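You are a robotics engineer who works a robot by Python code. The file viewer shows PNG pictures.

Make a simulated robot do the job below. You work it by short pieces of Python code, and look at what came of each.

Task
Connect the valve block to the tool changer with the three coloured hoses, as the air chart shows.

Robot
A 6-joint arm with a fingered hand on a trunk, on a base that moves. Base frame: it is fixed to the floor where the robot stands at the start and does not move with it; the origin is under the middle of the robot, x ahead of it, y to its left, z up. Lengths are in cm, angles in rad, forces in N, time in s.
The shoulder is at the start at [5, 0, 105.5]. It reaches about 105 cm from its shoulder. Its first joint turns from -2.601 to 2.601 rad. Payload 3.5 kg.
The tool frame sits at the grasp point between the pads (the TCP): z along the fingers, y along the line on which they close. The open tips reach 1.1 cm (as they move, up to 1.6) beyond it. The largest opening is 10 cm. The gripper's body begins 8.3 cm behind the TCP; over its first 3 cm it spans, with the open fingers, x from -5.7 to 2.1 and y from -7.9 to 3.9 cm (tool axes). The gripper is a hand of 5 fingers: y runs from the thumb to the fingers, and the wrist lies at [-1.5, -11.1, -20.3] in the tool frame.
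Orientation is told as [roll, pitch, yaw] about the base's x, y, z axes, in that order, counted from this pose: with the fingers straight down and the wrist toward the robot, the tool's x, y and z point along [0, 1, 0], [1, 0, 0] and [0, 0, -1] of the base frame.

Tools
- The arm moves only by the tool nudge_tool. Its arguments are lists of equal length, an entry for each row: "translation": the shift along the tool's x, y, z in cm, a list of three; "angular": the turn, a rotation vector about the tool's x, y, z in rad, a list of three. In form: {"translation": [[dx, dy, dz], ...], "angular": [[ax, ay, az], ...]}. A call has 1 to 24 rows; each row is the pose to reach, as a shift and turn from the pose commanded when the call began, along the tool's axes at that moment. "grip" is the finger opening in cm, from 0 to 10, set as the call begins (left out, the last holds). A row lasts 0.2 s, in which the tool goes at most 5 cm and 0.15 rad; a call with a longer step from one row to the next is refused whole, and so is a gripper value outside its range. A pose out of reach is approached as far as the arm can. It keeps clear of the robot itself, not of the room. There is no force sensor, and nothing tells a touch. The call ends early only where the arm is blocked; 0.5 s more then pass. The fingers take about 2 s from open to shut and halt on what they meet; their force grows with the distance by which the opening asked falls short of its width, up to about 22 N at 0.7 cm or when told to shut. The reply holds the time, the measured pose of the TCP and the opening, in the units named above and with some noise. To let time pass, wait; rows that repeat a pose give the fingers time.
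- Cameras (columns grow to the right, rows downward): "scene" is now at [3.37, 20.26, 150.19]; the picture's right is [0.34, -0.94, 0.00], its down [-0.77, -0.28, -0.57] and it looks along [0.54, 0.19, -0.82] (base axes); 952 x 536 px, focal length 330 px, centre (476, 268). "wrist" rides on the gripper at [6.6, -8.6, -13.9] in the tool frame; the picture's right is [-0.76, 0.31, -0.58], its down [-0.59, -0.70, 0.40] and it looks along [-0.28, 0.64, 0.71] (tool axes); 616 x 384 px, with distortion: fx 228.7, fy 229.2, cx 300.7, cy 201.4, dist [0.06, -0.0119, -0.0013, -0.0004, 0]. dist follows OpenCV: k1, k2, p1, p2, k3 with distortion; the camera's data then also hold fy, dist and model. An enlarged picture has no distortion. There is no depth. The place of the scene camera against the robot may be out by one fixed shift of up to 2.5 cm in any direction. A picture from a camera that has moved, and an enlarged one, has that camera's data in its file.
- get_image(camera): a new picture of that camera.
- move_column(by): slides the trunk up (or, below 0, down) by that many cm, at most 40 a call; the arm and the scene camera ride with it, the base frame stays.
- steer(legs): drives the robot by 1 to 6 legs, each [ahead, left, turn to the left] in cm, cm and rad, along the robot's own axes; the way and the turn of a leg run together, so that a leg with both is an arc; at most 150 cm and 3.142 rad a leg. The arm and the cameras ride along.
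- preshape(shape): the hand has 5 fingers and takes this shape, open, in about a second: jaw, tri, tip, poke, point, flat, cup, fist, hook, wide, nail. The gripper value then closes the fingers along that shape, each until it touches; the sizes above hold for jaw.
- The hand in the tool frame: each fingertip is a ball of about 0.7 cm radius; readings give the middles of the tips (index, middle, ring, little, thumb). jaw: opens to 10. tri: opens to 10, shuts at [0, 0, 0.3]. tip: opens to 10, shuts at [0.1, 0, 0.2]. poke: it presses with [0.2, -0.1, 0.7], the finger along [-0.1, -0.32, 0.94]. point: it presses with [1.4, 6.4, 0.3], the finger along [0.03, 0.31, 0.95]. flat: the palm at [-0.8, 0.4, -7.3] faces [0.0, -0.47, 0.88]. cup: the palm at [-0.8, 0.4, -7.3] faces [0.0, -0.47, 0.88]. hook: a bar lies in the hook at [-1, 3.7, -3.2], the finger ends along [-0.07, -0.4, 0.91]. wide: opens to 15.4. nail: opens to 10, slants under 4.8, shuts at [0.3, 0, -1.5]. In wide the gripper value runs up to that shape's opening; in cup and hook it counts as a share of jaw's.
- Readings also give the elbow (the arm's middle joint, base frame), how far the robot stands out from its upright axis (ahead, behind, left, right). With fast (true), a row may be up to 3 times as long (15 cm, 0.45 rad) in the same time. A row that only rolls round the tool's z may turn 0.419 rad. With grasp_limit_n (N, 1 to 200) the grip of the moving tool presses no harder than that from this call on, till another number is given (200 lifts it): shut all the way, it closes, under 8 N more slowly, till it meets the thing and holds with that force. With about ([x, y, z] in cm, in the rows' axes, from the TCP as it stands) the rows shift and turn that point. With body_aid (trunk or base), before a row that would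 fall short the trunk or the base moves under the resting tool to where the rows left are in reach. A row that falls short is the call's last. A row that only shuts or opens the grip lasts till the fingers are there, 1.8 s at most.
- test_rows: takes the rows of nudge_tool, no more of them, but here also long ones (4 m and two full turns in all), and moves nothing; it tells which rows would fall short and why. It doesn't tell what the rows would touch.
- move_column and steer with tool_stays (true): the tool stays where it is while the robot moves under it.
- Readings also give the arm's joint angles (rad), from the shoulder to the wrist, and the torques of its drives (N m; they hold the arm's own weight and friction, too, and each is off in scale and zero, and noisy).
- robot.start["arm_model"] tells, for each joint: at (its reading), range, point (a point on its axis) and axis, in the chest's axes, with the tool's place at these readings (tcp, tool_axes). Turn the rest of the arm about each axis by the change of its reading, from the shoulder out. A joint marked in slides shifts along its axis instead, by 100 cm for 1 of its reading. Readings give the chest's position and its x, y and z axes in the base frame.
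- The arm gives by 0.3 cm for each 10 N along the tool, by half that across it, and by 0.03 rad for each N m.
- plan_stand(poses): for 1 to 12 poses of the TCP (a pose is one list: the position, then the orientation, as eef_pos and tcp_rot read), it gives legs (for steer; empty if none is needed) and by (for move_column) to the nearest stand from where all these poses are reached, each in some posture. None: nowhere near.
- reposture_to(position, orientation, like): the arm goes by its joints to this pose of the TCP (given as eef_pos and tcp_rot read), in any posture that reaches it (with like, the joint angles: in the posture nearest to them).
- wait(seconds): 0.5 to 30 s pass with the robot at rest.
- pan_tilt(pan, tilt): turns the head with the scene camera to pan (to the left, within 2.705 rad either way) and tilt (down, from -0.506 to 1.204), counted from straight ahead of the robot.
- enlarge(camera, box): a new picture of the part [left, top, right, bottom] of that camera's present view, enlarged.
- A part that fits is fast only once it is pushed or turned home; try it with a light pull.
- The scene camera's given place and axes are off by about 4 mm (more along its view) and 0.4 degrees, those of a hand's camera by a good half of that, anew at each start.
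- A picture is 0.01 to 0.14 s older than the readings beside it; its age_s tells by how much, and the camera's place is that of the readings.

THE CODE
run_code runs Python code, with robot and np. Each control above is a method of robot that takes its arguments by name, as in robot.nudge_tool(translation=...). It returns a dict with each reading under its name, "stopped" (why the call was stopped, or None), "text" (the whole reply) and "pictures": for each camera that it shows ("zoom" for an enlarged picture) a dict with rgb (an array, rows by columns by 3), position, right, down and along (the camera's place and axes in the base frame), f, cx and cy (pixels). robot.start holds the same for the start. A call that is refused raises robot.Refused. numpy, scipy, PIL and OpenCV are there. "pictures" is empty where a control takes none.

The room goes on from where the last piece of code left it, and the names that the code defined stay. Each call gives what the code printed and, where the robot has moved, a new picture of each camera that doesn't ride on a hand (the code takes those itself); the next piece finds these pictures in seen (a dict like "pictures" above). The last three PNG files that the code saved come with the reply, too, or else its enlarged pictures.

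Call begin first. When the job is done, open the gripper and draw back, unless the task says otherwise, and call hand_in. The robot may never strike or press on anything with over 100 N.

Request:
begin()

```text
The code runs in /workdir/runs/start0.
t: 0.0
eef_pos: [17.97, 55.98, 121.19]
tcp_rot: [-0.001, -0.001, 0.0]
finger_gap: 10.0
shape: jaw
fingertips: [[0.6, 5.56, 0.03], [-1.13, 5.74, 0.31], [-2.7, 5.72, 0.06], [-4.27, 5.25, -2.14], [-0.02, -5.8, 0.3]]
joint angles: [-1.532, 2.159, 0.0, 0.171, -0.724, -2.007, 1.164]
joint torques: [-0.71, 13.59, -0.09, 13.5, -0.6, 0.6, -0.19]
elbow: [6.51, 45.72, 136.03]
trunk travel left (down, up): [-55.0, 16.0]
robot x, y, heading: [-0.16, 0.05, 0.002]
stands out: [31.0, 31.0, 64.4, 31.0]
chest position: [-0.12, 0.2, 105.5]
chest axes: [[1.0, 0.0, 0.0017], [0.0, 1.0, -0.0019], [-0.0017, 0.0019, 1.0]]
head pan, tilt: [0.351, 0.965]
at 0 s; pictures: scene
```

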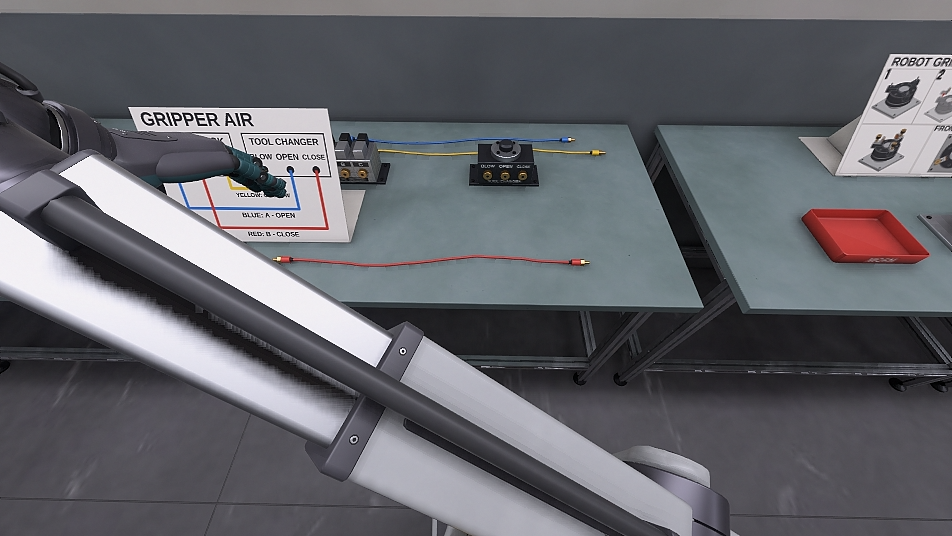

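```python
import json
s=robot.start
for k,v in s.items():
    if k not in('pictures','text'): print(k,v)
print({k:v for k,v in s['pictures']['scene'].items() if k!='rgb'})
r=robot.enlarge(camera='scene',box=[120,90,400,250])
r=robot.enlarge(camera='scene',box=[440,115,620,215])
r=robot.get_image(camera='wrist')
print(r['text'])
from PIL import Image
Image.fromarray(r['pictures']['wrist']['rgb']).save('w.png')
```

```text
stopped None
t 0.0
eef_pos [17.97, 55.98, 121.19]
tcp_rot [-0.001, -0.001, 0.0]
finger_gap 10.0
shape jaw
fingertips [[0.6, 5.56, 0.03], [-1.13, 5.74, 0.31], [-2.7, 5.72, 0.06], [-4.27, 5.25, -2.14], [-0.02, -5.8, 0.3]]
joint angles [-1.532, 2.159, 0.0, 0.171, -0.724, -2.007, 1.164]
joint torques [-0.71, 13.59, -0.09, 13.5, -0.6, 0.6, -0.19]
elbow [6.51, 45.72, 136.03]
trunk travel left (down, up) [-55.0, 16.0]
robot x, y, heading [-0.16, 0.05, 0.002]
stands out [31.0, 31.0, 64.4, 31.0]
chest position [-0.12, 0.2, 105.5]
chest axes [[1.0, 0.0, 0.0017], [0.0, 1.0, -0.0019], [-0.0017, 0.0019, 1.0]]
head pan, tilt [0.351, 0.965]
arm_model {'at': [-1.53188, 2.15827, 0.0, 0.17122, -0.72484, -2.0073, 1.16396], 'range': [[-2.56563, 2.56563], [0.66323, 2.40855], [0.0, 0.0], [0.0, 0.33161], [-2.86234, 2.86234], [-2.00713, 2.00713], [-3.00197, 3.00197]], 'point': [[5.16, -0.17, -12.98], [5.18, -0.2, 0.02], [6.38, 29.71, 20.03], [7.02, 45.59, 30.65], [7.02, 45.59, 30.65], [7.35, 53.9, 36.21], [11.25, 53.91, 31.01]], 'axis': [[-0.0017, 0.0019, -1.0], [0.9992, -0.0389, -0.0018], [0.0, 0.0, 0.0], [0.0333, 0.8307, 0.5557], [0.0333, 0.8307, 0.5557], [0.7347, -0.3973, 0.5498], [0.5999, 0.0022, -0.8001]], 'slides': [False, False, False, True, False, False, False], 'tcp': [18.43, 55.45, 15.89], 'tool_axes': [[0.0001, 1.0, 0.0028], [1.0, -0.0001, -0.0024], [-0.0024, 0.0028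, -1.0]]}
{'position': array([  3.37,  20.26, 150.19]), 'right': array([ 0.3439, -0.939 ,  0.0024]), 'down': array([-0.7713, -0.2839, -0.5697]), 'along': array([ 0.5356,  0.1941, -0.8218]), 'f': 330.2, 'cx': 476.0, 'cy': 268.0, 'age_s': 0.105}
taken
at 0 s; pictures: w.png
```

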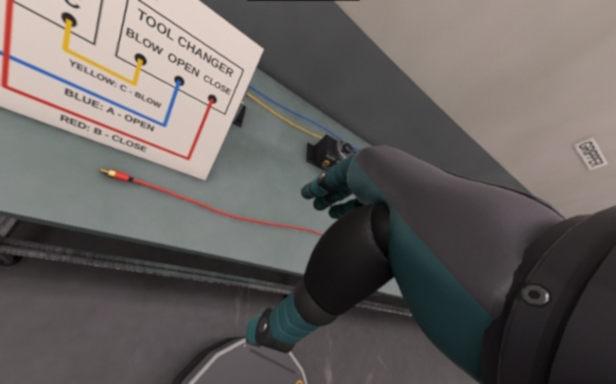

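```python
def save(p,n):
    Image.fromarray(np.asarray(p['rgb']).astype(np.uint8)).save(n)
def zoom(cam,box,n):
    r=robot.enlarge(camera=cam,box=list(box)); p=r['pictures']['zoom']; save(p,n); return p
z1=zoom('scene',[120,90,400,250],'z1.png')
z2=zoom('scene',[440,115,620,215],'z2.png')
z3=zoom('scene',[320,115,420,195],'z3.png')
print({k:v for k,v in z1.items() if k!='rgb'},z1['rgb'].shape)
```

```text
{'position': array([  3.37,  20.26, 150.19]), 'right': array([ 0.3439, -0.939 ,  0.0024]), 'down': array([-0.7713, -0.2839, -0.5697]), 'along': array([ 0.5356,  0.1941, -0.8218]), 'f': 1106.3, 'cx': 1199.6, 'cy': 596.3, 'age_s': 0.105} (536, 952, 3)
at 0 s; pictures: z1.png, z2.png, z3.png
```

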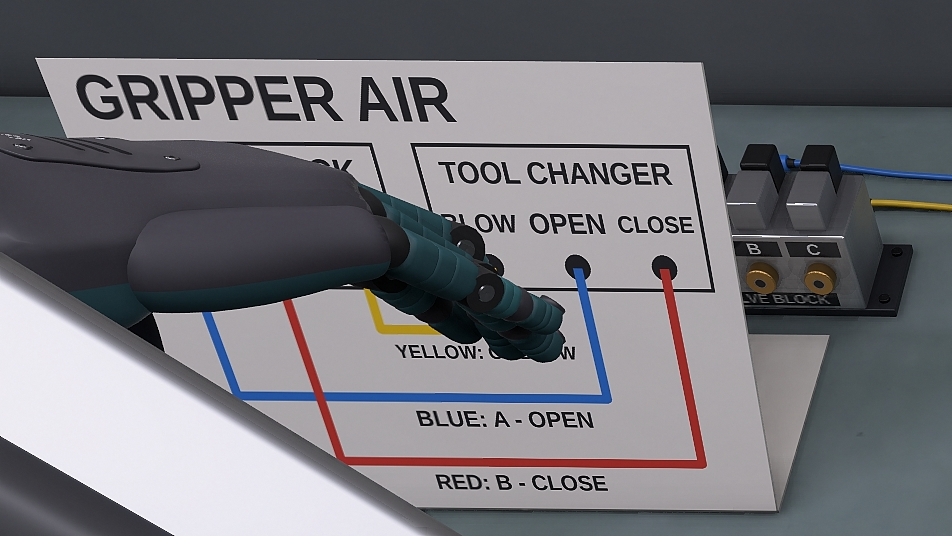

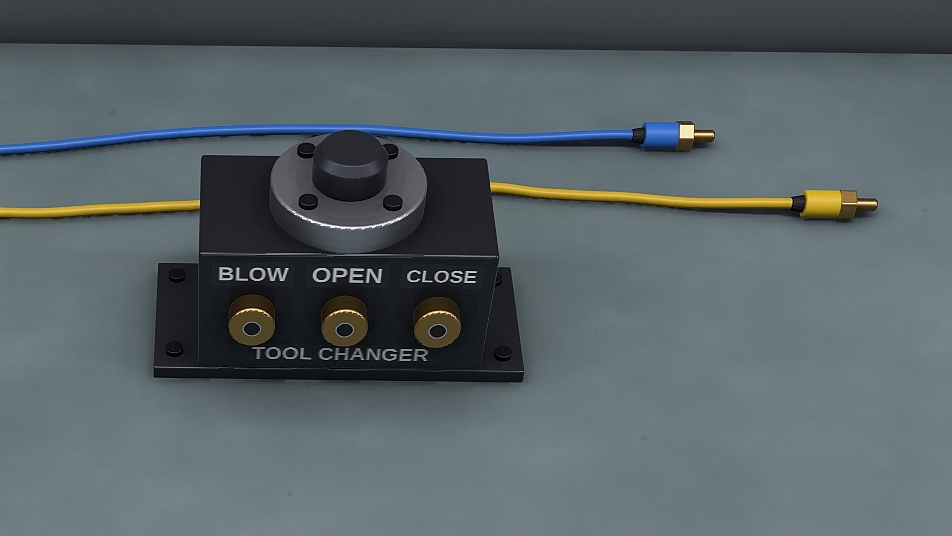

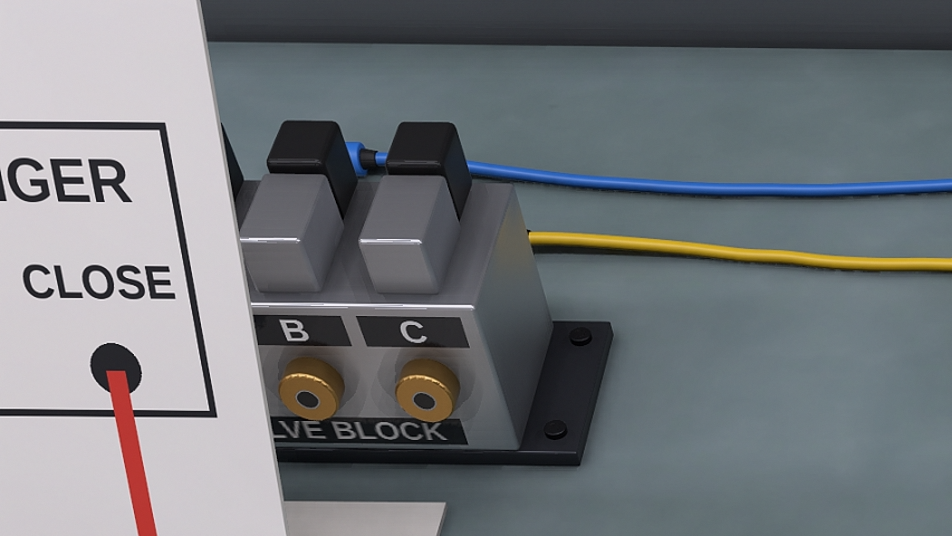

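```python
import cv2
from scipy.spatial.transform import Rotation as Rot
def ray(p,u,v):
    if 'dist' in p and p['dist'] is not None:
        K=np.array([[p.get('fx',p['f']),0,p['cx']],[0,p.get('fy',p['f']),p['cy']],[0,0,1.]])
        x,y=cv2.undistortPoints(np.array([[[u,v]]],float),K,np.array(p['dist'],float))[0,0]
    else:
        x=(u-p['cx'])/p['f']; y=(v-p['cy'])/p['f']
    d=np.array(p['along'])+x*np.array(p['right'])+y*np.array(p['down'])
    return np.array(p['position'],float),d/np.linalg.norm(d)
def onz(p,u,v,z):
    o,d=ray(p,u,v); return o+d*(z-o[2])/d[2]
def tri(obs):
    A=np.zeros((3,3));b=np.zeros(3);rs=[]
    for p,u,v in obs:
        o,d=ray(p,u,v);M=np.eye(3)-np.outer(d,d);A+=M;b+=M@o;rs.append((o,M))
    X=np.linalg.solve(A,b)
    return X,[round(float(np.linalg.norm(M@(X-o))),2) for o,M in rs]
def proj(p,X):
    X=np.asarray(X,float)-np.array(p['position'])
    x=X@np.array(p['right']);y=X@np.array(p['down']);z=X@np.array(p['along'])
    if 'dist' in p and p['dist'] is not None:
        K=np.array([[p.get('fx',p['f']),0,p['cx']],[0,p.get('fy',p['f']),p['cy']],[0,0,1.]])
        return cv2.projectPoints(np.array([[x,y,z]]),np.zeros(3),np.zeros(3),K,np.array(p['dist'],float))[0].ravel()
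    return np.array([p['cx']+p['f']*x/z,p['cy']+p['f']*y/z])
np.set_printoptions(precision=3,suppress=True)
w0=robot.get_image(camera='wrist')['pictures']['wrist']
print({k:v for k,v in w0.items() if k!='rgb'})
s0=robot.start['pictures']['scene']
r=robot.move_column(by=15)
print(r['text'])
z4=zoom('scene',[440,125,620,225],'z4.png')
```

```text
{'position': array([  9.3 ,  62.51, 135.08]), 'right': array([ 0.305, -0.756,  0.578]), 'down': array([-0.703, -0.589, -0.399]), 'along': array([ 0.642, -0.285, -0.712]), 'f': 228.7, 'cx': 300.7, 'cy': 201.4, 'fy': 229.2, 'dist': array([ 0.06 , -0.012, -0.001, -0.   ,  0.   ]), 'model': 'radial', 'age_s': 0.11}
t: 2.4
eef_pos: [18.05, 55.9, 136.07]
tcp_rot: [-0.001, -0.001, 0.0]
finger_gap: 10.0
shape: jaw
fingertips: [[0.6, 5.56, 0.03], [-1.13, 5.74, 0.31], [-2.7, 5.72, 0.06], [-4.27, 5.25, -2.14], [-0.02, -5.8, 0.3]]
joint angles: [-1.532, 2.161, 0.0, 0.173, -0.728, -2.011, 1.162]
joint torques: [-0.68, 13.58, -0.5, 13.36, -0.59, 0.45, -0.2]
elbow: [6.38, 45.77, 151.18]
trunk travel left (down, up): [-70.0, 1.0]
robot x, y, heading: [-0.16, 0.05, 0.002]
stands out: [31.0, 31.0, 64.4, 31.0]
chest position: [-0.26, 0.21, 120.21]
chest axes: [[1.0, 0.0, 0.0018], [0.0, 1.0, -0.0019], [-0.0018, 0.0019, 1.0]]
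head pan, tilt: [0.351, 0.965]
at 2 s; pictures: scene, z4.png
```

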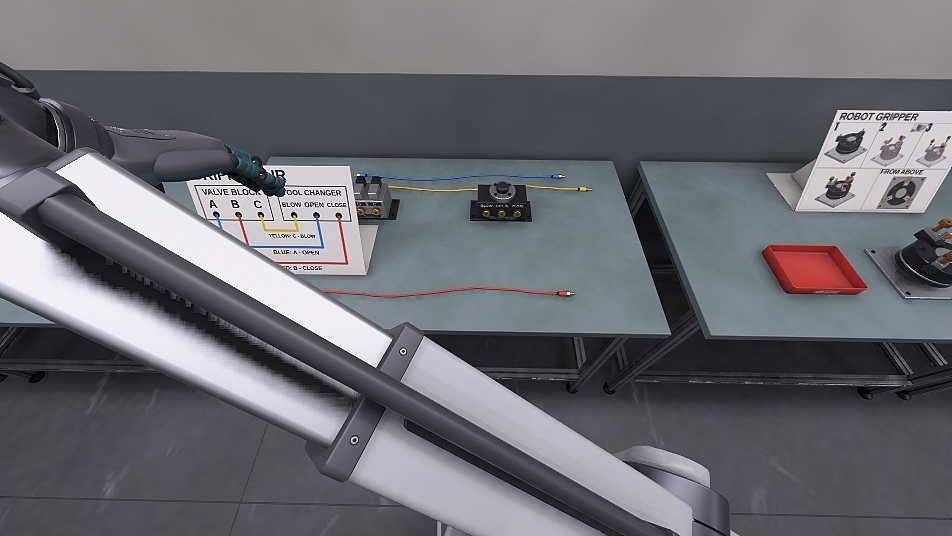

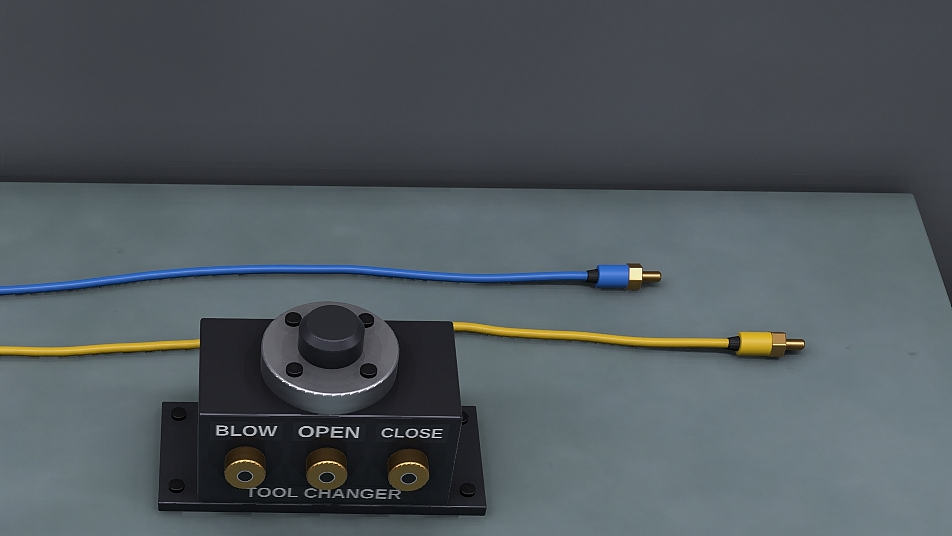

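```python
s1=seen['scene']
for n,a,b in [('blow',(252,329),(244,477)),('open',(344,330),(326,478)),('close',(437,331),(408,479)),('bluetip',(715,136),(661,276)),('yeltip',(878,205),(804,344)),('plateFL',(154,378),(159,510)),('plateFR',(523,381),(486,515))]:
    print(n,tri([(z2,*a),(z4,*b)]))
for n,a,b in [('tabFR',(703,308),(670,335)),('tabBR',(627,124),(611,160)),('red',(589,262),(574,293)),('chartBR',(349,242),(365,275)),('chartTR',(327,108),(350,166))]:
    print(n,tri([(s0,*a),(s1,*b)]))
```

```text
blow (array([72.031, 41.896, 90.314]), [0.03, 0.03])
open (array([73.6  , 37.386, 90.324]), [0.0, 0.0])
close (array([75.167, 32.854, 90.343]), [0.0, 0.0])
bluetip (array([103.277,  22.627,  86.236]), [0.02, 0.02])
yeltip (array([99.762, 12.427, 86.309]), [0.05, 0.05])
plateFL (array([72.424, 47.489, 85.02 ]), [0.02, 0.02])
plateFR (array([78.247, 28.321, 85.84 ]), [0.02, 0.02])
tabFR (array([ 52.223, -14.666,  86.208]), [0.04, 0.04])
tabBR (array([118.815,   7.999,  86.026]), [0.24, 0.24])
red (array([56.534, 10.547, 85.61 ]), [0.01, 0.01])
chartBR (array([41.414, 67.708, 86.342]), [0.06, 0.06])
chartTR (array([ 55.434,  72.296, 112.481]), [0.08, 0.08])
at 2 s; pictures: none, as the robot has not moved
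```

```python
r=robot.pan_tilt(pan=1.3,tilt=0.9); save(r['pictures']['scene'] if r['pictures'] else robot.get_image(camera='scene')['pictures']['scene'],'a.png')
r=robot.pan_tilt(pan=2.4,tilt=0.9); save(r['pictures']['scene'] if r['pictures'] else robot.get_image(camera='scene')['pictures']['scene'],'b.png')
r=robot.pan_tilt(pan=0.33,tilt=1.2); print(r['text'])
p=robot.get_image(camera='scene')['pictures']['scene'];print({k:v for k,v in p.items() if k!='rgb'})
```

```text
t: 8.2
eef_pos: [18.1, 55.91, 136.12]
tcp_rot: [-0.001, -0.001, 0.0]
finger_gap: 10.0
shape: jaw
fingertips: [[0.6, 5.56, 0.03], [-1.13, 5.74, 0.31], [-2.7, 5.72, 0.06], [-4.27, 5.25, -2.14], [-0.02, -5.8, 0.3]]
joint angles: [-1.532, 2.161, 0.0, 0.173, -0.728, -2.011, 1.161]
joint torques: [-0.54, 13.51, -0.85, 13.05, -0.55, 0.53, -0.1]
elbow: [6.58, 45.69, 150.99]
trunk travel left (down, up): [-70.0, 1.0]
robot x, y, heading: [-0.16, 0.05, 0.002]
stands out: [31.0, 31.0, 64.4, 31.0]
chest position: [-0.26, 0.21, 120.22]
chest axes: [[1.0, 0.0, 0.0018], [0.0, 1.0, -0.0019], [-0.0018, 0.0019, 1.0]]
head pan, tilt: [0.328, 1.201]
{'position': array([  1.39,  19.41, 163.16]), 'right': array([ 0.323, -0.947,  0.002]), 'down': array([-0.882, -0.301, -0.362]), 'along': array([ 0.343,  0.115, -0.932]), 'f': 330.2, 'cx': 476.0, 'cy': 268.0, 'age_s': 0.079}
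at 8 s; pictures: scene, a.png, b.png
```

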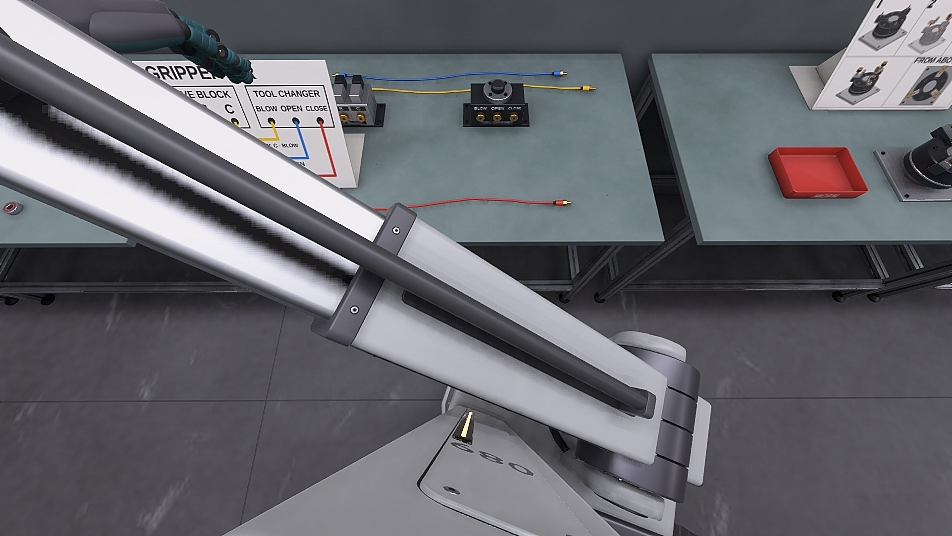

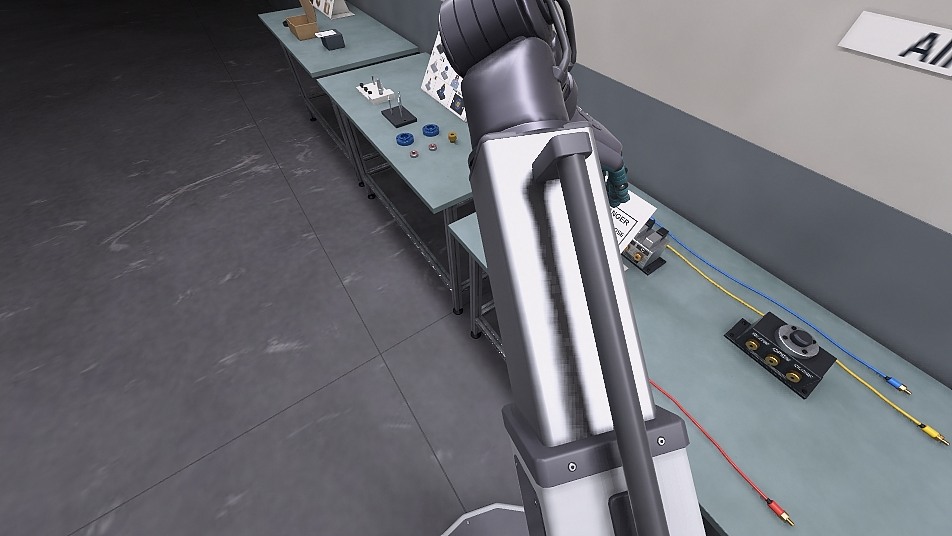

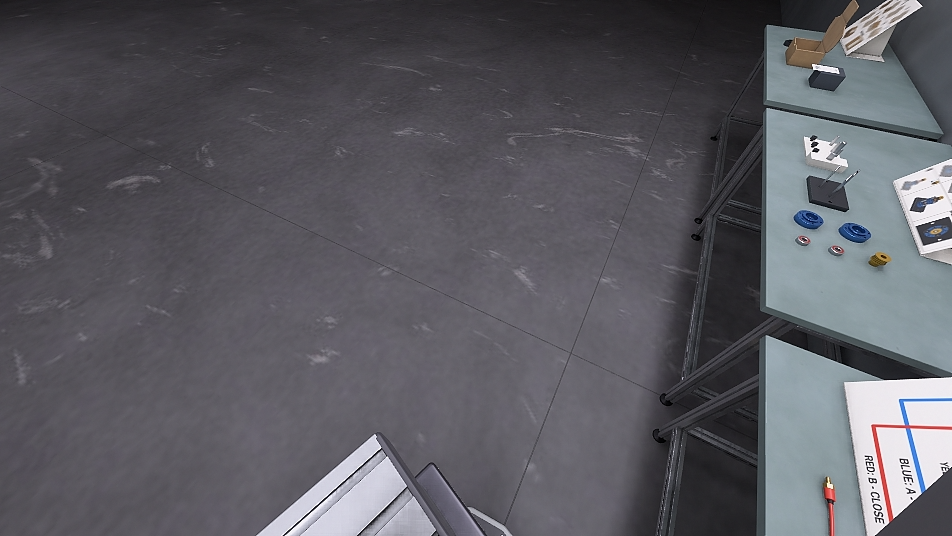

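```python
A=0.33
U=np.array([np.cos(A),np.sin(A),0]);V=np.array([-np.sin(A),np.cos(A),0]);Z=np.array([0,0,1.])
T=np.stack([U,V,Z],1)  # table->base
def tb(X): return T.T@np.asarray(X,float)
def bt(x): return T@np.asarray(x,float)
R0=np.array([[0,1,0],[1,0,0],[0,0,-1.]]).T
def Rof(rpy): return Rot.from_euler('xyz',rpy).as_matrix()@R0
def rpyof(R): return Rot.from_matrix(R@R0.T).as_euler('xyz')
last={}
def upd(r):
    global last
    if 'eef_pos' in r: last=r
    return r
def pose():
    return np.array(last['eef_pos'],float),Rof(last['tcp_rot'])
def st(r=None):
    r=r or last
    P,R=np.array(r['eef_pos']),Rof(r['tcp_rot'])
    print('t',r['t'],'stopped',r['stopped'],'tcp(UVZ)',tb(P),'x',tb(R[:,0]),'z',tb(R[:,2]),'gap',r['finger_gap'],'\n  q',r['joint angles'],'base',tb([*r['robot x, y, heading'][:2],0])[:2],r['robot x, y, heading'][2],'chest z',r['chest position'][2])
r=upd(robot.steer(legs=[[0,0,0.328],[3,25,0]]))
st()
r=upd(robot.pan_tilt(pan=0.0,tilt=1.0))
print(r['text'])
```

```text
t 11.6 stopped None tcp(UVZ) [ 21.207  81.231 136.14 ] x [ 0.001  1.    -0.001] z [ 0.001 -0.001 -1.   ] gap 10.0 
  q [-1.532, 2.161, 0.0, 0.173, -0.728, -2.011, 1.161] base [ 2.879 25.408] 0.326 chest z 120.26
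t: 12.8
eef_pos: [-6.28, 83.51, 136.13]
tcp_rot: [-0.001, -0.001, 0.329]
finger_gap: 10.0
shape: jaw
fingertips: [[0.6, 5.56, 0.03], [-1.13, 5.74, 0.31], [-2.7, 5.72, 0.06], [-4.27, 5.25, -2.14], [-0.02, -5.8, 0.3]]
joint angles: [-1.532, 2.161, 0.0, 0.173, -0.728, -2.011, 1.161]
joint torques: [-0.29, 13.7, -0.52, 13.0, -0.57, 0.52, -0.09]
elbow: [-13.81, 70.21, 151.08]
trunk travel left (down, up): [-69.8, 1.2]
robot x, y, heading: [-5.5, 24.93, 0.326]
stands out: [31.0, 31.5, 64.4, 31.0]
chest position: [-5.54, 24.99, 120.33]
chest axes: [[0.9465, 0.3227, 0.0018], [-0.3227, 0.9465, -0.0019], [-0.0023, 0.0012, 1.0]]
head pan, tilt: [0.002, 1.0]
at 13 s; pictures: scene
```

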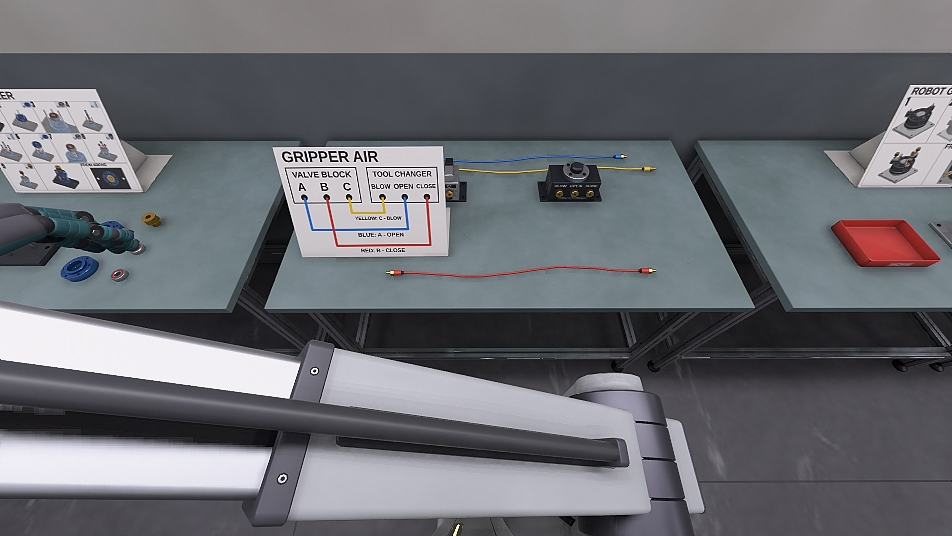

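```python
s2=seen['scene']
for n,p,uv,z in [('C',z3,(423,403),90.3),('B',z3,(308,400),90.3),('plateFR',z3,(580,464),86),('plateBR',z3,(612,323),86.6),('footBR',z3,(447,502),86),('footBR',z1,(829,336),86),('chartBR',z1,(778,512),86),('chartBL',s2,(302,257),86),('chartBR',s2,(448,256),86),('tabFL',s2,(265,308),86),('tabFR',s2,(753,308),86),('tabBR',s2,(671,140),86),('redL',s2,(386,272),86.8),('redR',s2,(657,270),86.8)]:
    print(n,tb(onz(p,*uv,z)))
print(tb(tri([(s0,327,108),(s1,350,166),(s2,443,147)])[0]), tb(tri([(s0,129,107),(s2,273,147)])[0]))
for n,a,b in [('blow',(252,329),(244,477)),('open',(344,330),(326,478)),('close',(437,331),(408,479))]:
    print(n,tb(tri([(z2,*a),(z4,*b)])[0]))
z5=zoom('scene',[260,130,500,290],'z1.png')
z6=zoom('scene',[520,140,680,230],'z2.png')
z7=zoom('scene',[370,250,450,295],'z3.png')
```

```text
C [81.48  50.638 90.3  ]
B [81.552 55.375 90.3  ]
plateFR [82.865 45.411 86.   ]
plateBR [91.503 45.374 86.6  ]
footBR [80.374 50.594 86.   ]
footBR [80.218 50.644 86.   ]
chartBR [61.166 50.404 86.   ]
chartBL [61.091 92.717 86.   ]
chartBR [61.51  50.503 86.   ]
tabFL [44.806 97.778 86.   ]
tabFR [ 44.958 -30.587  86.   ]
tabBR [115.101 -31.4    86.   ]
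redL [55.505 67.417 86.8  ]
redR [56.275 -8.269 86.8  ]
[ 76.096  50.565 112.286] [ 75.849  92.552 112.188]
blow [81.72  16.294 90.314]
open [81.743 11.519 90.324]
close [81.757  6.724 90.343]
at 13 s; pictures: z1.png, z2.png, z3.png
```

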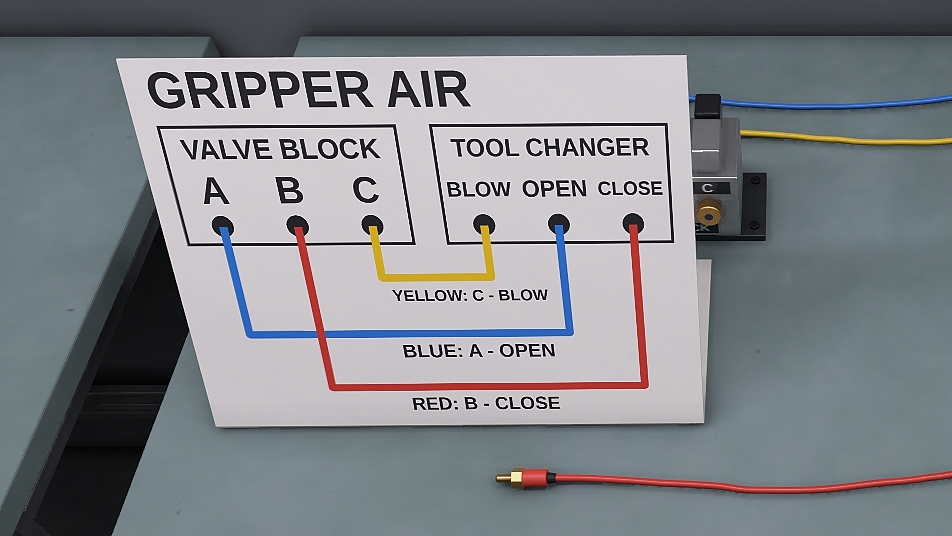

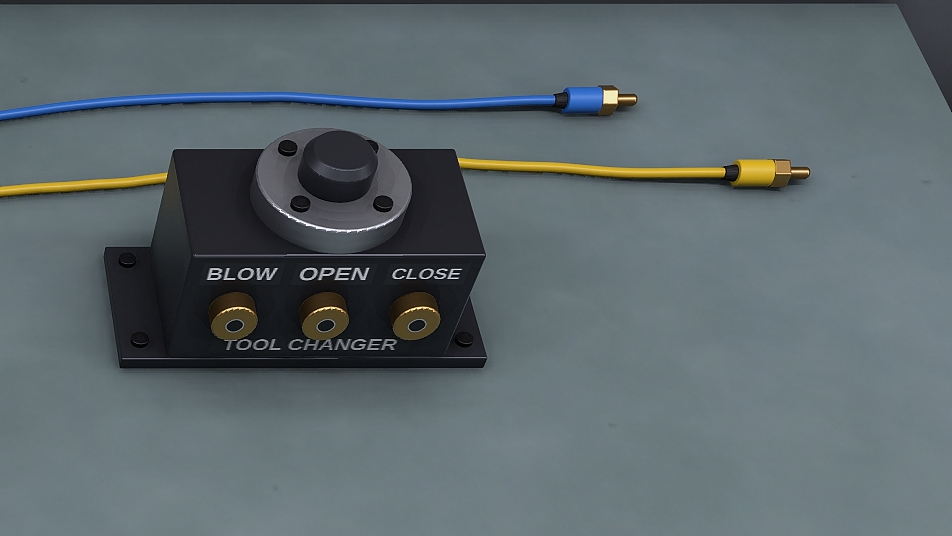

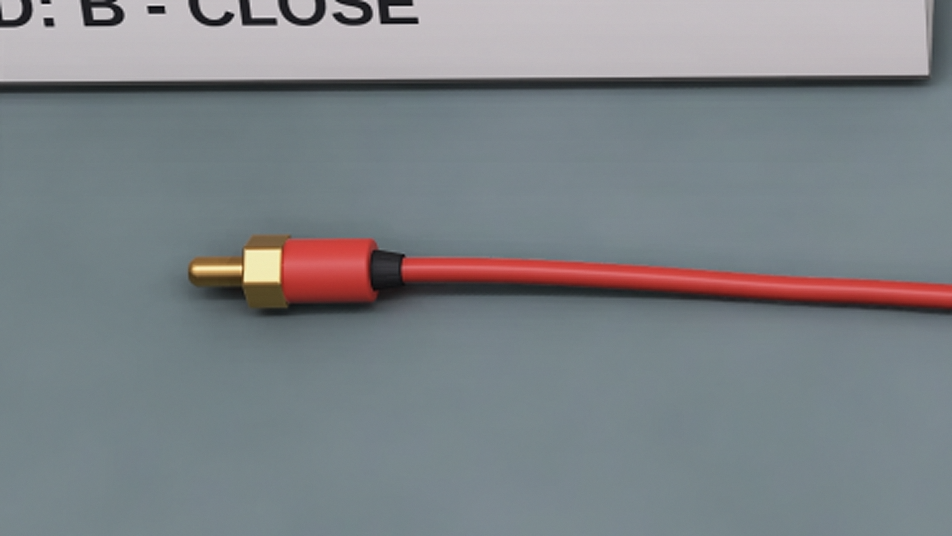

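```python
def Rt(xdir_deg=0,theta=90,pitch=0):
    """tool orientation in table frame: tool x heading (deg from U, left +), theta = 90 fingers straight down; smaller: fingers lean toward left of x. pitch: x axis dips (deg)"""
    th=np.radians(theta)
    x=np.array([1,0,0.]);z=np.array([0,np.cos(th),-np.sin(th)]);y=np.cross(z,x)
    M=np.stack([x,y,z],1)
    return T@Rot.from_euler('z',xdir_deg,degrees=True).as_matrix()@Rot.from_euler('y',pitch,degrees=True).as_matrix()@M
cmd=None
def sync():
    global cmd
    cmd=pose()
def mkrows(P0,R0_,way,step=4,astep=0.12):
    out=[];Pa,Ra=P0,R0_
    for P,R in way:
        rv=Rot.from_matrix(Ra.T@R).as_rotvec()
        n=max(1,int(np.ceil(max(np.linalg.norm(P-Pa)/step,np.linalg.norm(rv)/astep)-1e-6)))
        for i in range(1,n+1):
            out.append((Pa+(P-Pa)*i/n,Ra@Rot.from_rotvec(rv*i/n).as_matrix()))
        Pa,Ra=P,R
    return out
def rel(P0,R0_,rows):
    return dict(translation=[(R0_.T@(P-P0)).tolist() for P,R in rows],angular=[Rot.from_matrix(R0_.T@R).as_rotvec().tolist() for P,R in rows])
def test(way):
    P0,R0_=cmd
    r=robot.test_rows(**rel(P0,R0_,way)); print(r['text']); return r
def path(way,grip=None,step=4,astep=0.12,hold=0,**kw):
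    global cmd
    rows=mkrows(*cmd,way,step,astep); rows+= [rows[-1]]*hold
    while rows:
        n=24
        ch=rows[:n]
        while Rot.from_matrix(cmd[1].T@ch[-1][1]).magnitude()>2.6: ch=ch[:-1]
        rows=rows[len(ch):]
        a=rel(*cmd,ch)
        if grip is not None: a['grip']=grip
        r=upd(robot.nudge_tool(**a,**kw))
        P,R=pose()
        e=np.linalg.norm(P-ch[-1][0]);ea=Rot.from_matrix(R.T@ch[-1][1]).magnitude()
        cmd=ch[-1]
        if r['stopped'] or e>1.0 or ea>0.08:
            print('!! off',round(e,2),round(ea,3),r['stopped']); print(r['text']); sync(); return False
    return True
def go(p=None,R=None,**kw):
    P=cmd[0] if p is None else bt(p); R=cmd[1] if R is None else R
    return path([(P,R)],**kw)
def pic(cam,n=None):
    p=robot.get_image(camera=cam)['pictures'][cam]
    if n: save(p,n)
    return p
sync()
test([(bt([45,65,136]),Rt(90,90)),(bt([60,35,130]),Rt(0,60)),(bt([68,30,115]),Rt(0,30))])
```

```text
would fall short: row 2, 3 (row 2: joint 5 at its end (1 is at the shoulder); short by 16.1 cm and 0.785 rad; another posture of the arm reaches the last pose; with body_aid the robot looks for a place from which the rows are in reach)
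fingertips at the last pose, as now bent (base frame): [[56.2, 48.0, 110.4], [54.6, 47.7, 110.0], [53.1, 46.8, 110.2], [52.2, 44.8, 111.6], [53.8, 53.4, 120.0]]
at 13 s; pictures: scene
```

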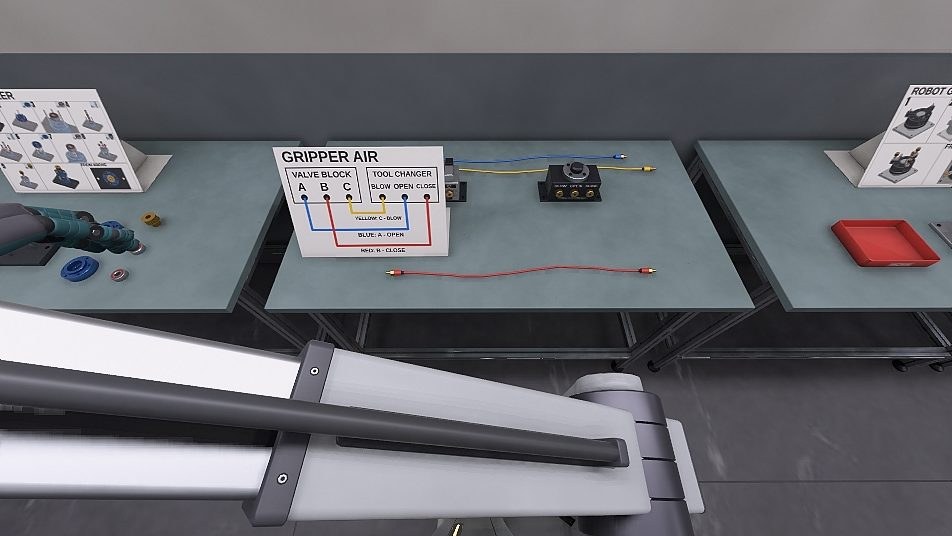

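```python
from scipy.optimize import least_squares
am=robot.start['arm_model']
q0=np.array(am['at']);rng=np.array(am['range']);pts=np.array(am['point']);axs=np.array(am['axis'])
def fk_chest(q):
    Rm=np.eye(3);t=np.zeros(3);js=[]
    for i in range(7):
        js.append(Rm@pts[i]+t)
        if i==2: continue
        d=q[i]-q0[i];a=axs[i]/np.linalg.norm(axs[i])
        if am['slides'][i]: t=t+Rm@a*100*d
        else:
            Ri=Rot.from_rotvec(a*d).as_matrix()
            t=t+Rm@(pts[i]-Ri@pts[i]);Rm=Rm@Ri
    return Rm@np.array(am['tcp'])+t,Rm@np.array(am['tool_axes']).T,js
def chest(base=None):
    if base is None: return np.array(last['chest position']),np.array(last['chest axes']).T
    u,v,h,z=base
    return bt([u,v,z]),Rot.from_euler('z',A+h).as_matrix()
def fk(q,base=None):
    c,C=chest(base);P,R,js=fk_chest(q);return c+C@P,C@R,[c+C@j for j in js]
idx=[0,1,3,4,5,6]
def ik(P,R,base=None,seed=None):
    sols=[]
    seeds=[seed] if seed is not None else [[0,1.5,0,.15,a,b,c] for a,b,c in [(0,-1,0),(0,1,0),(2,1,2),(-2,1,-2),(2,-1,-2),(-2,-1,2),(1.5,-1,1.5),(-1.5,-1,-1.5)]]
    for s in seeds:
        def f(x):
            q=np.zeros(7);q[idx]=x;p,r,_=fk(q,base)
            return np.r_[p-P,30*Rot.from_matrix(r.T@R).as_rotvec()]
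        o=least_squares(f,np.array(s,float)[idx])
        if o.cost<1e-3:
            q=np.zeros(7);q[idx]=o.x
            if seed is None:
                for i in (0,1,4,5,6): q[i]=(q[i]+np.pi)%(2*np.pi)-np.pi
            if q[3]>-0.45 and q[1]>0 and not any(np.allclose(q,x,atol=.01) for x in sols): sols.append(q)
    return sols
def ok(q): return bool(np.all(q>=rng[:,0]-1e-3) and np.all(q<=rng[:,1]+1e-3))
def show(p,R,base=None):
    for q in ik(bt(p),R,base): print('  ',p,q,ok(q))
print(fk(last['joint angles'])[0],last['eef_pos'])
for p,R in [([60,62,87],Rt(90,90)),([60,35,130],Rt(0,60)),([68,30,115],Rt(0,30)),([79,60,90.3],Rt(0,30)),([79,11,90.3],Rt(0,90)),([60,0,87],Rt(-90,90))]:
    show(p,R,(10,25,0,118))
```

```text
[ -6.004  83.444 136.406] [-6.28, 83.51, 136.13]
   [60, 62, 87] [-0.814  1.356  0.     0.022 -0.567 -0.959  1.05 ] True
   [60, 62, 87] [-0.814  1.356  0.     0.022  2.575  0.96  -2.091] True
   [60, 35, 130] [-0.222  2.241  0.     0.086 -0.158 -2.261  1.693] False
   [60, 35, 130] [-0.222  2.242  0.     0.086  2.984  2.261 -1.448] False
   [68, 30, 115] [ 0.132  1.886  0.     0.064  0.421 -1.91   1.576] True
   [68, 30, 115] [ 0.132  1.886  0.     0.064 -2.72   1.91  -1.565] True
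   [79, 60, 90.3] [-0.356  1.453  0.     0.19   0.385 -1.324  1.855] True
   [79, 60, 90.3] [-0.356  1.453  0.     0.19  -2.757  1.324 -1.286] True
   [79, 11, 90.3] [ 0.043  1.454  0.     0.148 -0.652 -1.45   1.608] True
   [79, 11, 90.3] [ 0.043  1.454  0.     0.148  2.489  1.451 -1.533] True
   [60, 0, 87] [ 0.395  1.398  0.     0.136 -0.258 -1.991  2.714] True
   [60, 0, 87] [ 0.395  1.398  0.     0.135  2.884  1.991 -0.428] False
at 13 s; pictures: none, as the robot has not moved
```

```python
def jway(p,R,n=12,q1=None):
    qa=np.array(last['joint angles'])
    if q1 is None:
        c=[q for q in ik(bt(p),R) if q[5]<0]
        q1=c[0]
    print('goal q',q1,ok(q1))
    way=[]
    Pe,Re,_=fk(qa); dP=cmd[0]-Pe
    for i in range(1,n+1):
        P,Rr,js=fk(qa+(q1-qa)*i/n); way.append((P+dP*(1-i/n),Rr))
    return way
w=jway([58,22,116],Rt(10,35))
for P,R in w: print(tb(P),tb(R[:,2]))
test(w)
```

```text
goal q [ 0.262  1.876  0.     0.066  0.312 -1.994  1.244] True
[ 27.762  78.86  133.596] [-0.074 -0.007 -0.997]
[ 33.965  75.814 131.184] [-0.149  0.006 -0.989]
[ 39.617  71.999 128.906] [-0.222  0.038 -0.974]
[ 44.627  67.527 126.775] [-0.287  0.09  -0.954]
[ 48.927  62.52  124.802] [-0.339  0.159 -0.927]
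[ 52.476  57.099 122.996] [-0.376  0.243 -0.894]
[ 55.252  51.384 121.364] [-0.394  0.337 -0.855]
[ 57.256  45.489 119.914] [-0.39   0.438 -0.81 ]
[ 58.502  39.517 118.651] [-0.362  0.541 -0.759]
[ 59.017  33.56  117.577] [-0.311  0.64  -0.702]
[ 58.836  27.698 116.693] [-0.237  0.731 -0.64 ]
[ 58.  22. 116.] [-0.142  0.807 -0.574]
every row is in reach
fingertips at the last pose, as now bent (base frame): [[50.0, 37.1, 111.6], [48.4, 36.5, 111.3], [47.0, 35.4, 111.5], [46.4, 33.4, 113.0], [46.2, 42.7, 120.7]]
at 13 s; pictures: scene
```

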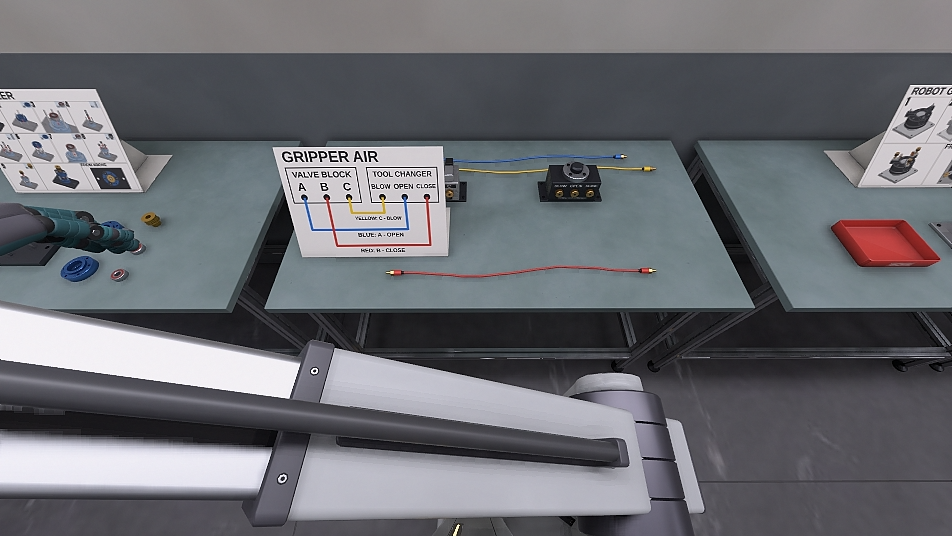

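```python
path(w); st()
r=upd(robot.preshape(shape='tri')); print(r['fingertips'])
go([62,36,100],Rt(-10,25)); st()
w1=pic('wrist','w.png')
```

```text
t 18.8 stopped None tcp(UVZ) [ 58.281  21.991 116.15 ] x [0.984 0.177 0.001] z [-0.145  0.806 -0.574] gap 10.0 
  q [0.262, 1.878, 0.0, 0.07, 0.314, -1.997, 1.244] base [ 2.875 25.367] 0.326 chest z 120.2
[[0.87, 5.54, 0.06], [-0.93, 5.7, 0.38], [-2.46, -1.59, -3.75], [-3.57, -1.21, -4.03], [-0.02, -5.8, 0.3]]
t 21.4 stopped None tcp(UVZ) [ 62.035  35.821 100.3  ] x [ 0.985 -0.175 -0.   ] z [ 0.159  0.894 -0.419] gap 10.01 
  q [0.051, 1.543, 0.0, 0.023, 0.49, -1.487, 1.667] base [ 2.875 25.367] 0.326 chest z 120.21
at 21 s; pictures: scene, w.png
```

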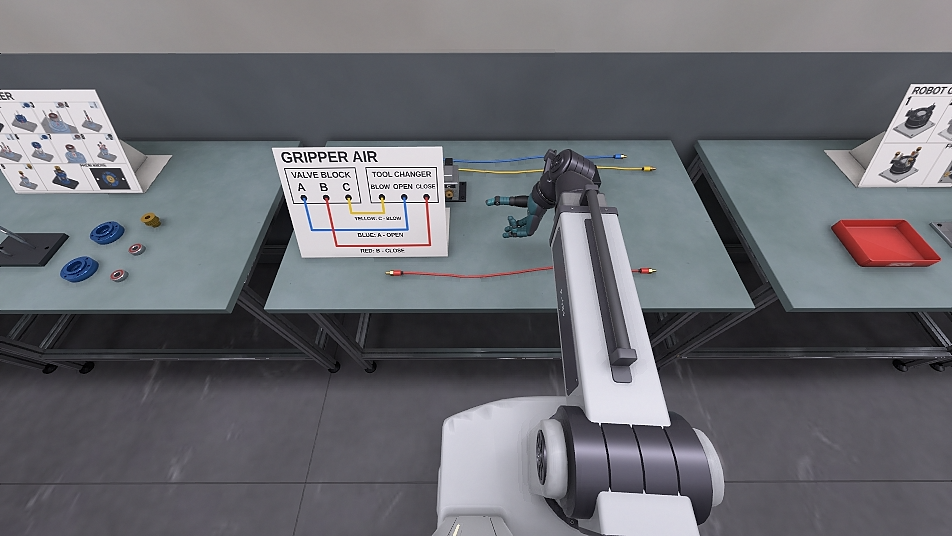

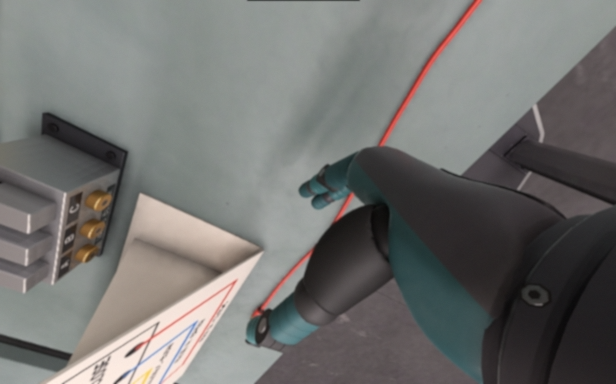

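```python
wa=zoom('wrist',[0,100,290,384],'z1.png')
go([72,36,100],Rt(0,20)); st()
w2=pic('wrist','w.png')
wb=zoom('wrist',[60,120,400,384],'z2.png')
```

```text
t 22.7 stopped None tcp(UVZ) [ 72.183  35.791 100.26 ] x [ 1.    -0.001 -0.004] z [-0.001  0.939 -0.344] gap 10.01 
  q [0.072, 1.529, 0.0, 0.15, 0.572, -1.58, 1.487] base [ 2.875 25.367] 0.326 chest z 120.21
at 23 s; pictures: scene, z1.png, w.png, z2.png
```

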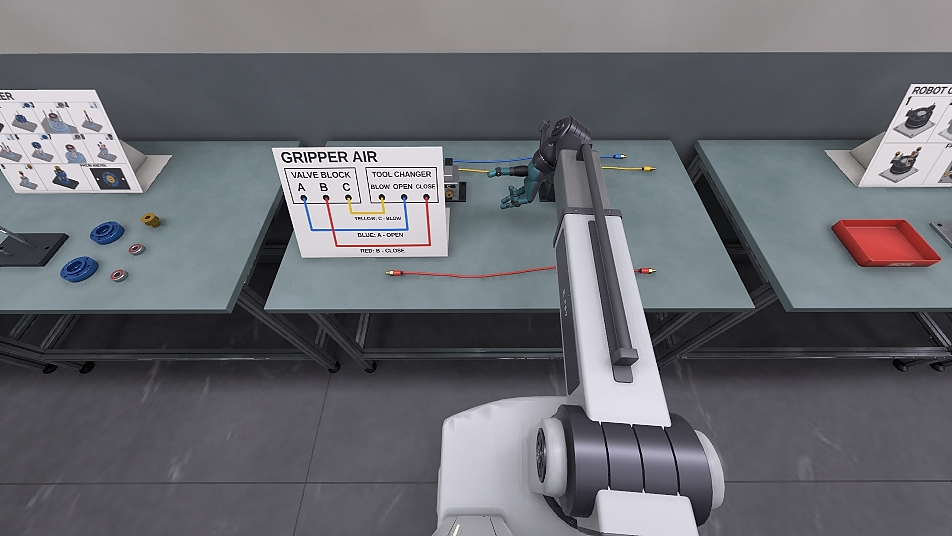

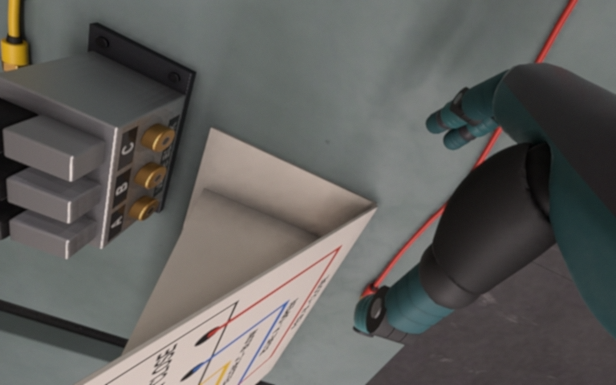

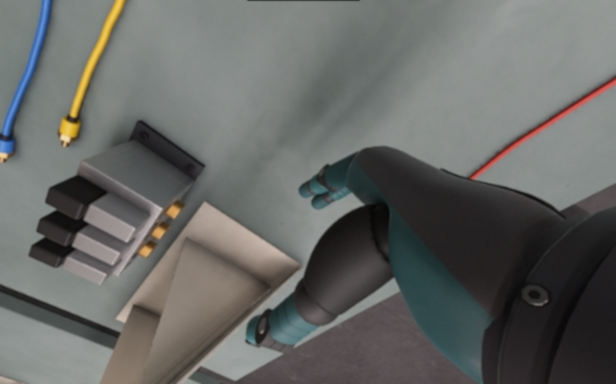

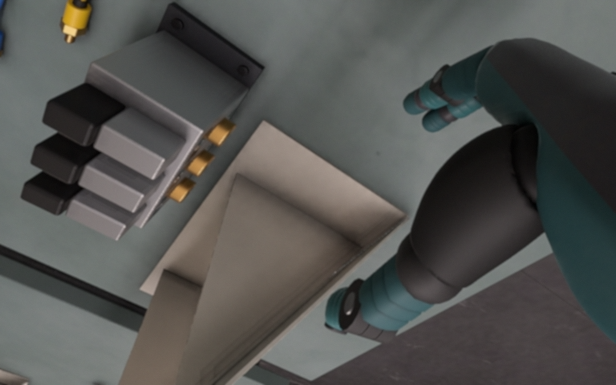

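```python
for n,a,b in [('footBR',(211,128),(263,120)),('chartFR',(376,207),(407,214)),('rib',(203,188),(237,173)),('plateFR',(195,71),(265,66)),('plateBR',(90,23),(171,3)),('blockTFR',(115,128),(199,134)),('solC',(72,157),(163,159))]:
    X,e=tri([(wa,*a),(wb,*b)]);print(n,tb(X),e,tb(onz(wb,*b,86.2)))
print('rib2',tb(onz(wb,163,269,86.3)),'footBL',tb(onz(wb,140,291,86.3)),'ribfront',tb(onz(wb,361,248,86.3)))
def onv(p,u,v,val,ax=1):
    o,d=ray(p,u,v);o=tb(o);d=tb(d);return o+d*(val-o[ax])/d[ax]
for uv in [(237,173),(210,270),(176,383)]: print(onv(wb,*uv,59))
for uv in [(167,141),(160,181),(150,211)]: print(onv(wa,*uv,81.5,0))
print('yel',tb(onz(w2,64,146,86.8)),'blue',tb(onz(w2,2,160,86.8)))
```

```text
footBR [79.894 50.392 85.196] [0.04, 0.04] [79.854 49.451 86.2  ]
chartFR [60.513 51.12  84.315] [0.23, 0.23] [61.806 49.17  86.2  ]
rib [78.742 58.316 85.687] [0.04, 0.04] [78.742 57.647 86.2  ]
plateFR [82.514 44.896 85.328] [0.05, 0.05] [82.394 44.236 86.2  ]
plateBR [90.912 44.779 86.101] [0.07, 0.07] [90.846 44.62  86.2  ]
blockTFR [82.562 47.406 93.454] [0.09, 0.09] [83.955 55.638 86.2  ]
solC [83.261 49.087 95.671] [0.05, 0.05] [85.635 61.732 86.2  ]
rib2 [78.659 81.821 86.3  ] footBL [79.316 90.332 86.3  ] ribfront [61.988 57.552 86.3  ]
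[78.736 59.    85.064]
[75.523 59.    95.58 ]
[ 73.29   59.    103.453]
[81.5   50.842 88.939]
[81.5   56.415 88.675]
[81.5   60.488 89.217]
yel [96.463 53.762 86.8  ] blue [102.181  61.63   86.8  ]
at 23 s; pictures: none, as the robot has not moved
```

```python
Rc=Rt(0,0,-60); print(T.T@Rc)
show([69.2,42,100],Rc);show([69.2,53.5,100],Rc);show([69.2,63,100],Rc)
r=upd(robot.preshape(shape='jaw'))
go([69.2,40,102],Rt(0,10,-30));go([69.2,43,100],Rc,grip=6); st()
w3=pic('wrist','w.png')
z8=zoom('scene',[380,130,580,250],'z1.png')
```

```text
[[ 0.5    0.866 -0.   ]
 [ 0.    -0.     1.   ]
 [ 0.866 -0.5    0.   ]]
   [69.2, 42, 100] [ 0.065  1.267  0.     0.052  1.395 -1.005  0.258] True
   [69.2, 42, 100] [ 0.065  1.267  0.     0.051 -1.747  1.005 -2.883] True
   [69.2, 53.5, 100] [-0.161  1.27   0.     0.057  1.433 -0.792  0.305] True
   [69.2, 53.5, 100] [-0.161  1.27   0.     0.057 -1.708  0.792 -2.837] True
   [69.2, 63, 100] [-0.337  1.282  0.     0.079  1.445 -0.627  0.357] True
   [69.2, 63, 100] [-0.337  1.282  0.     0.079 -1.697  0.627 -2.784] True
t 26.6 stopped None tcp(UVZ) [ 69.349  43.04  100.24 ] x [0.499 0.    0.866] z [ 0.004  1.    -0.002] gap 5.87 
  q [0.047, 1.269, 0.0, 0.054, 1.396, -0.984, 0.265] base [ 2.875 25.367] 0.326 chest z 120.21
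at 27 s; pictures: scene, w.png, z1.png
```

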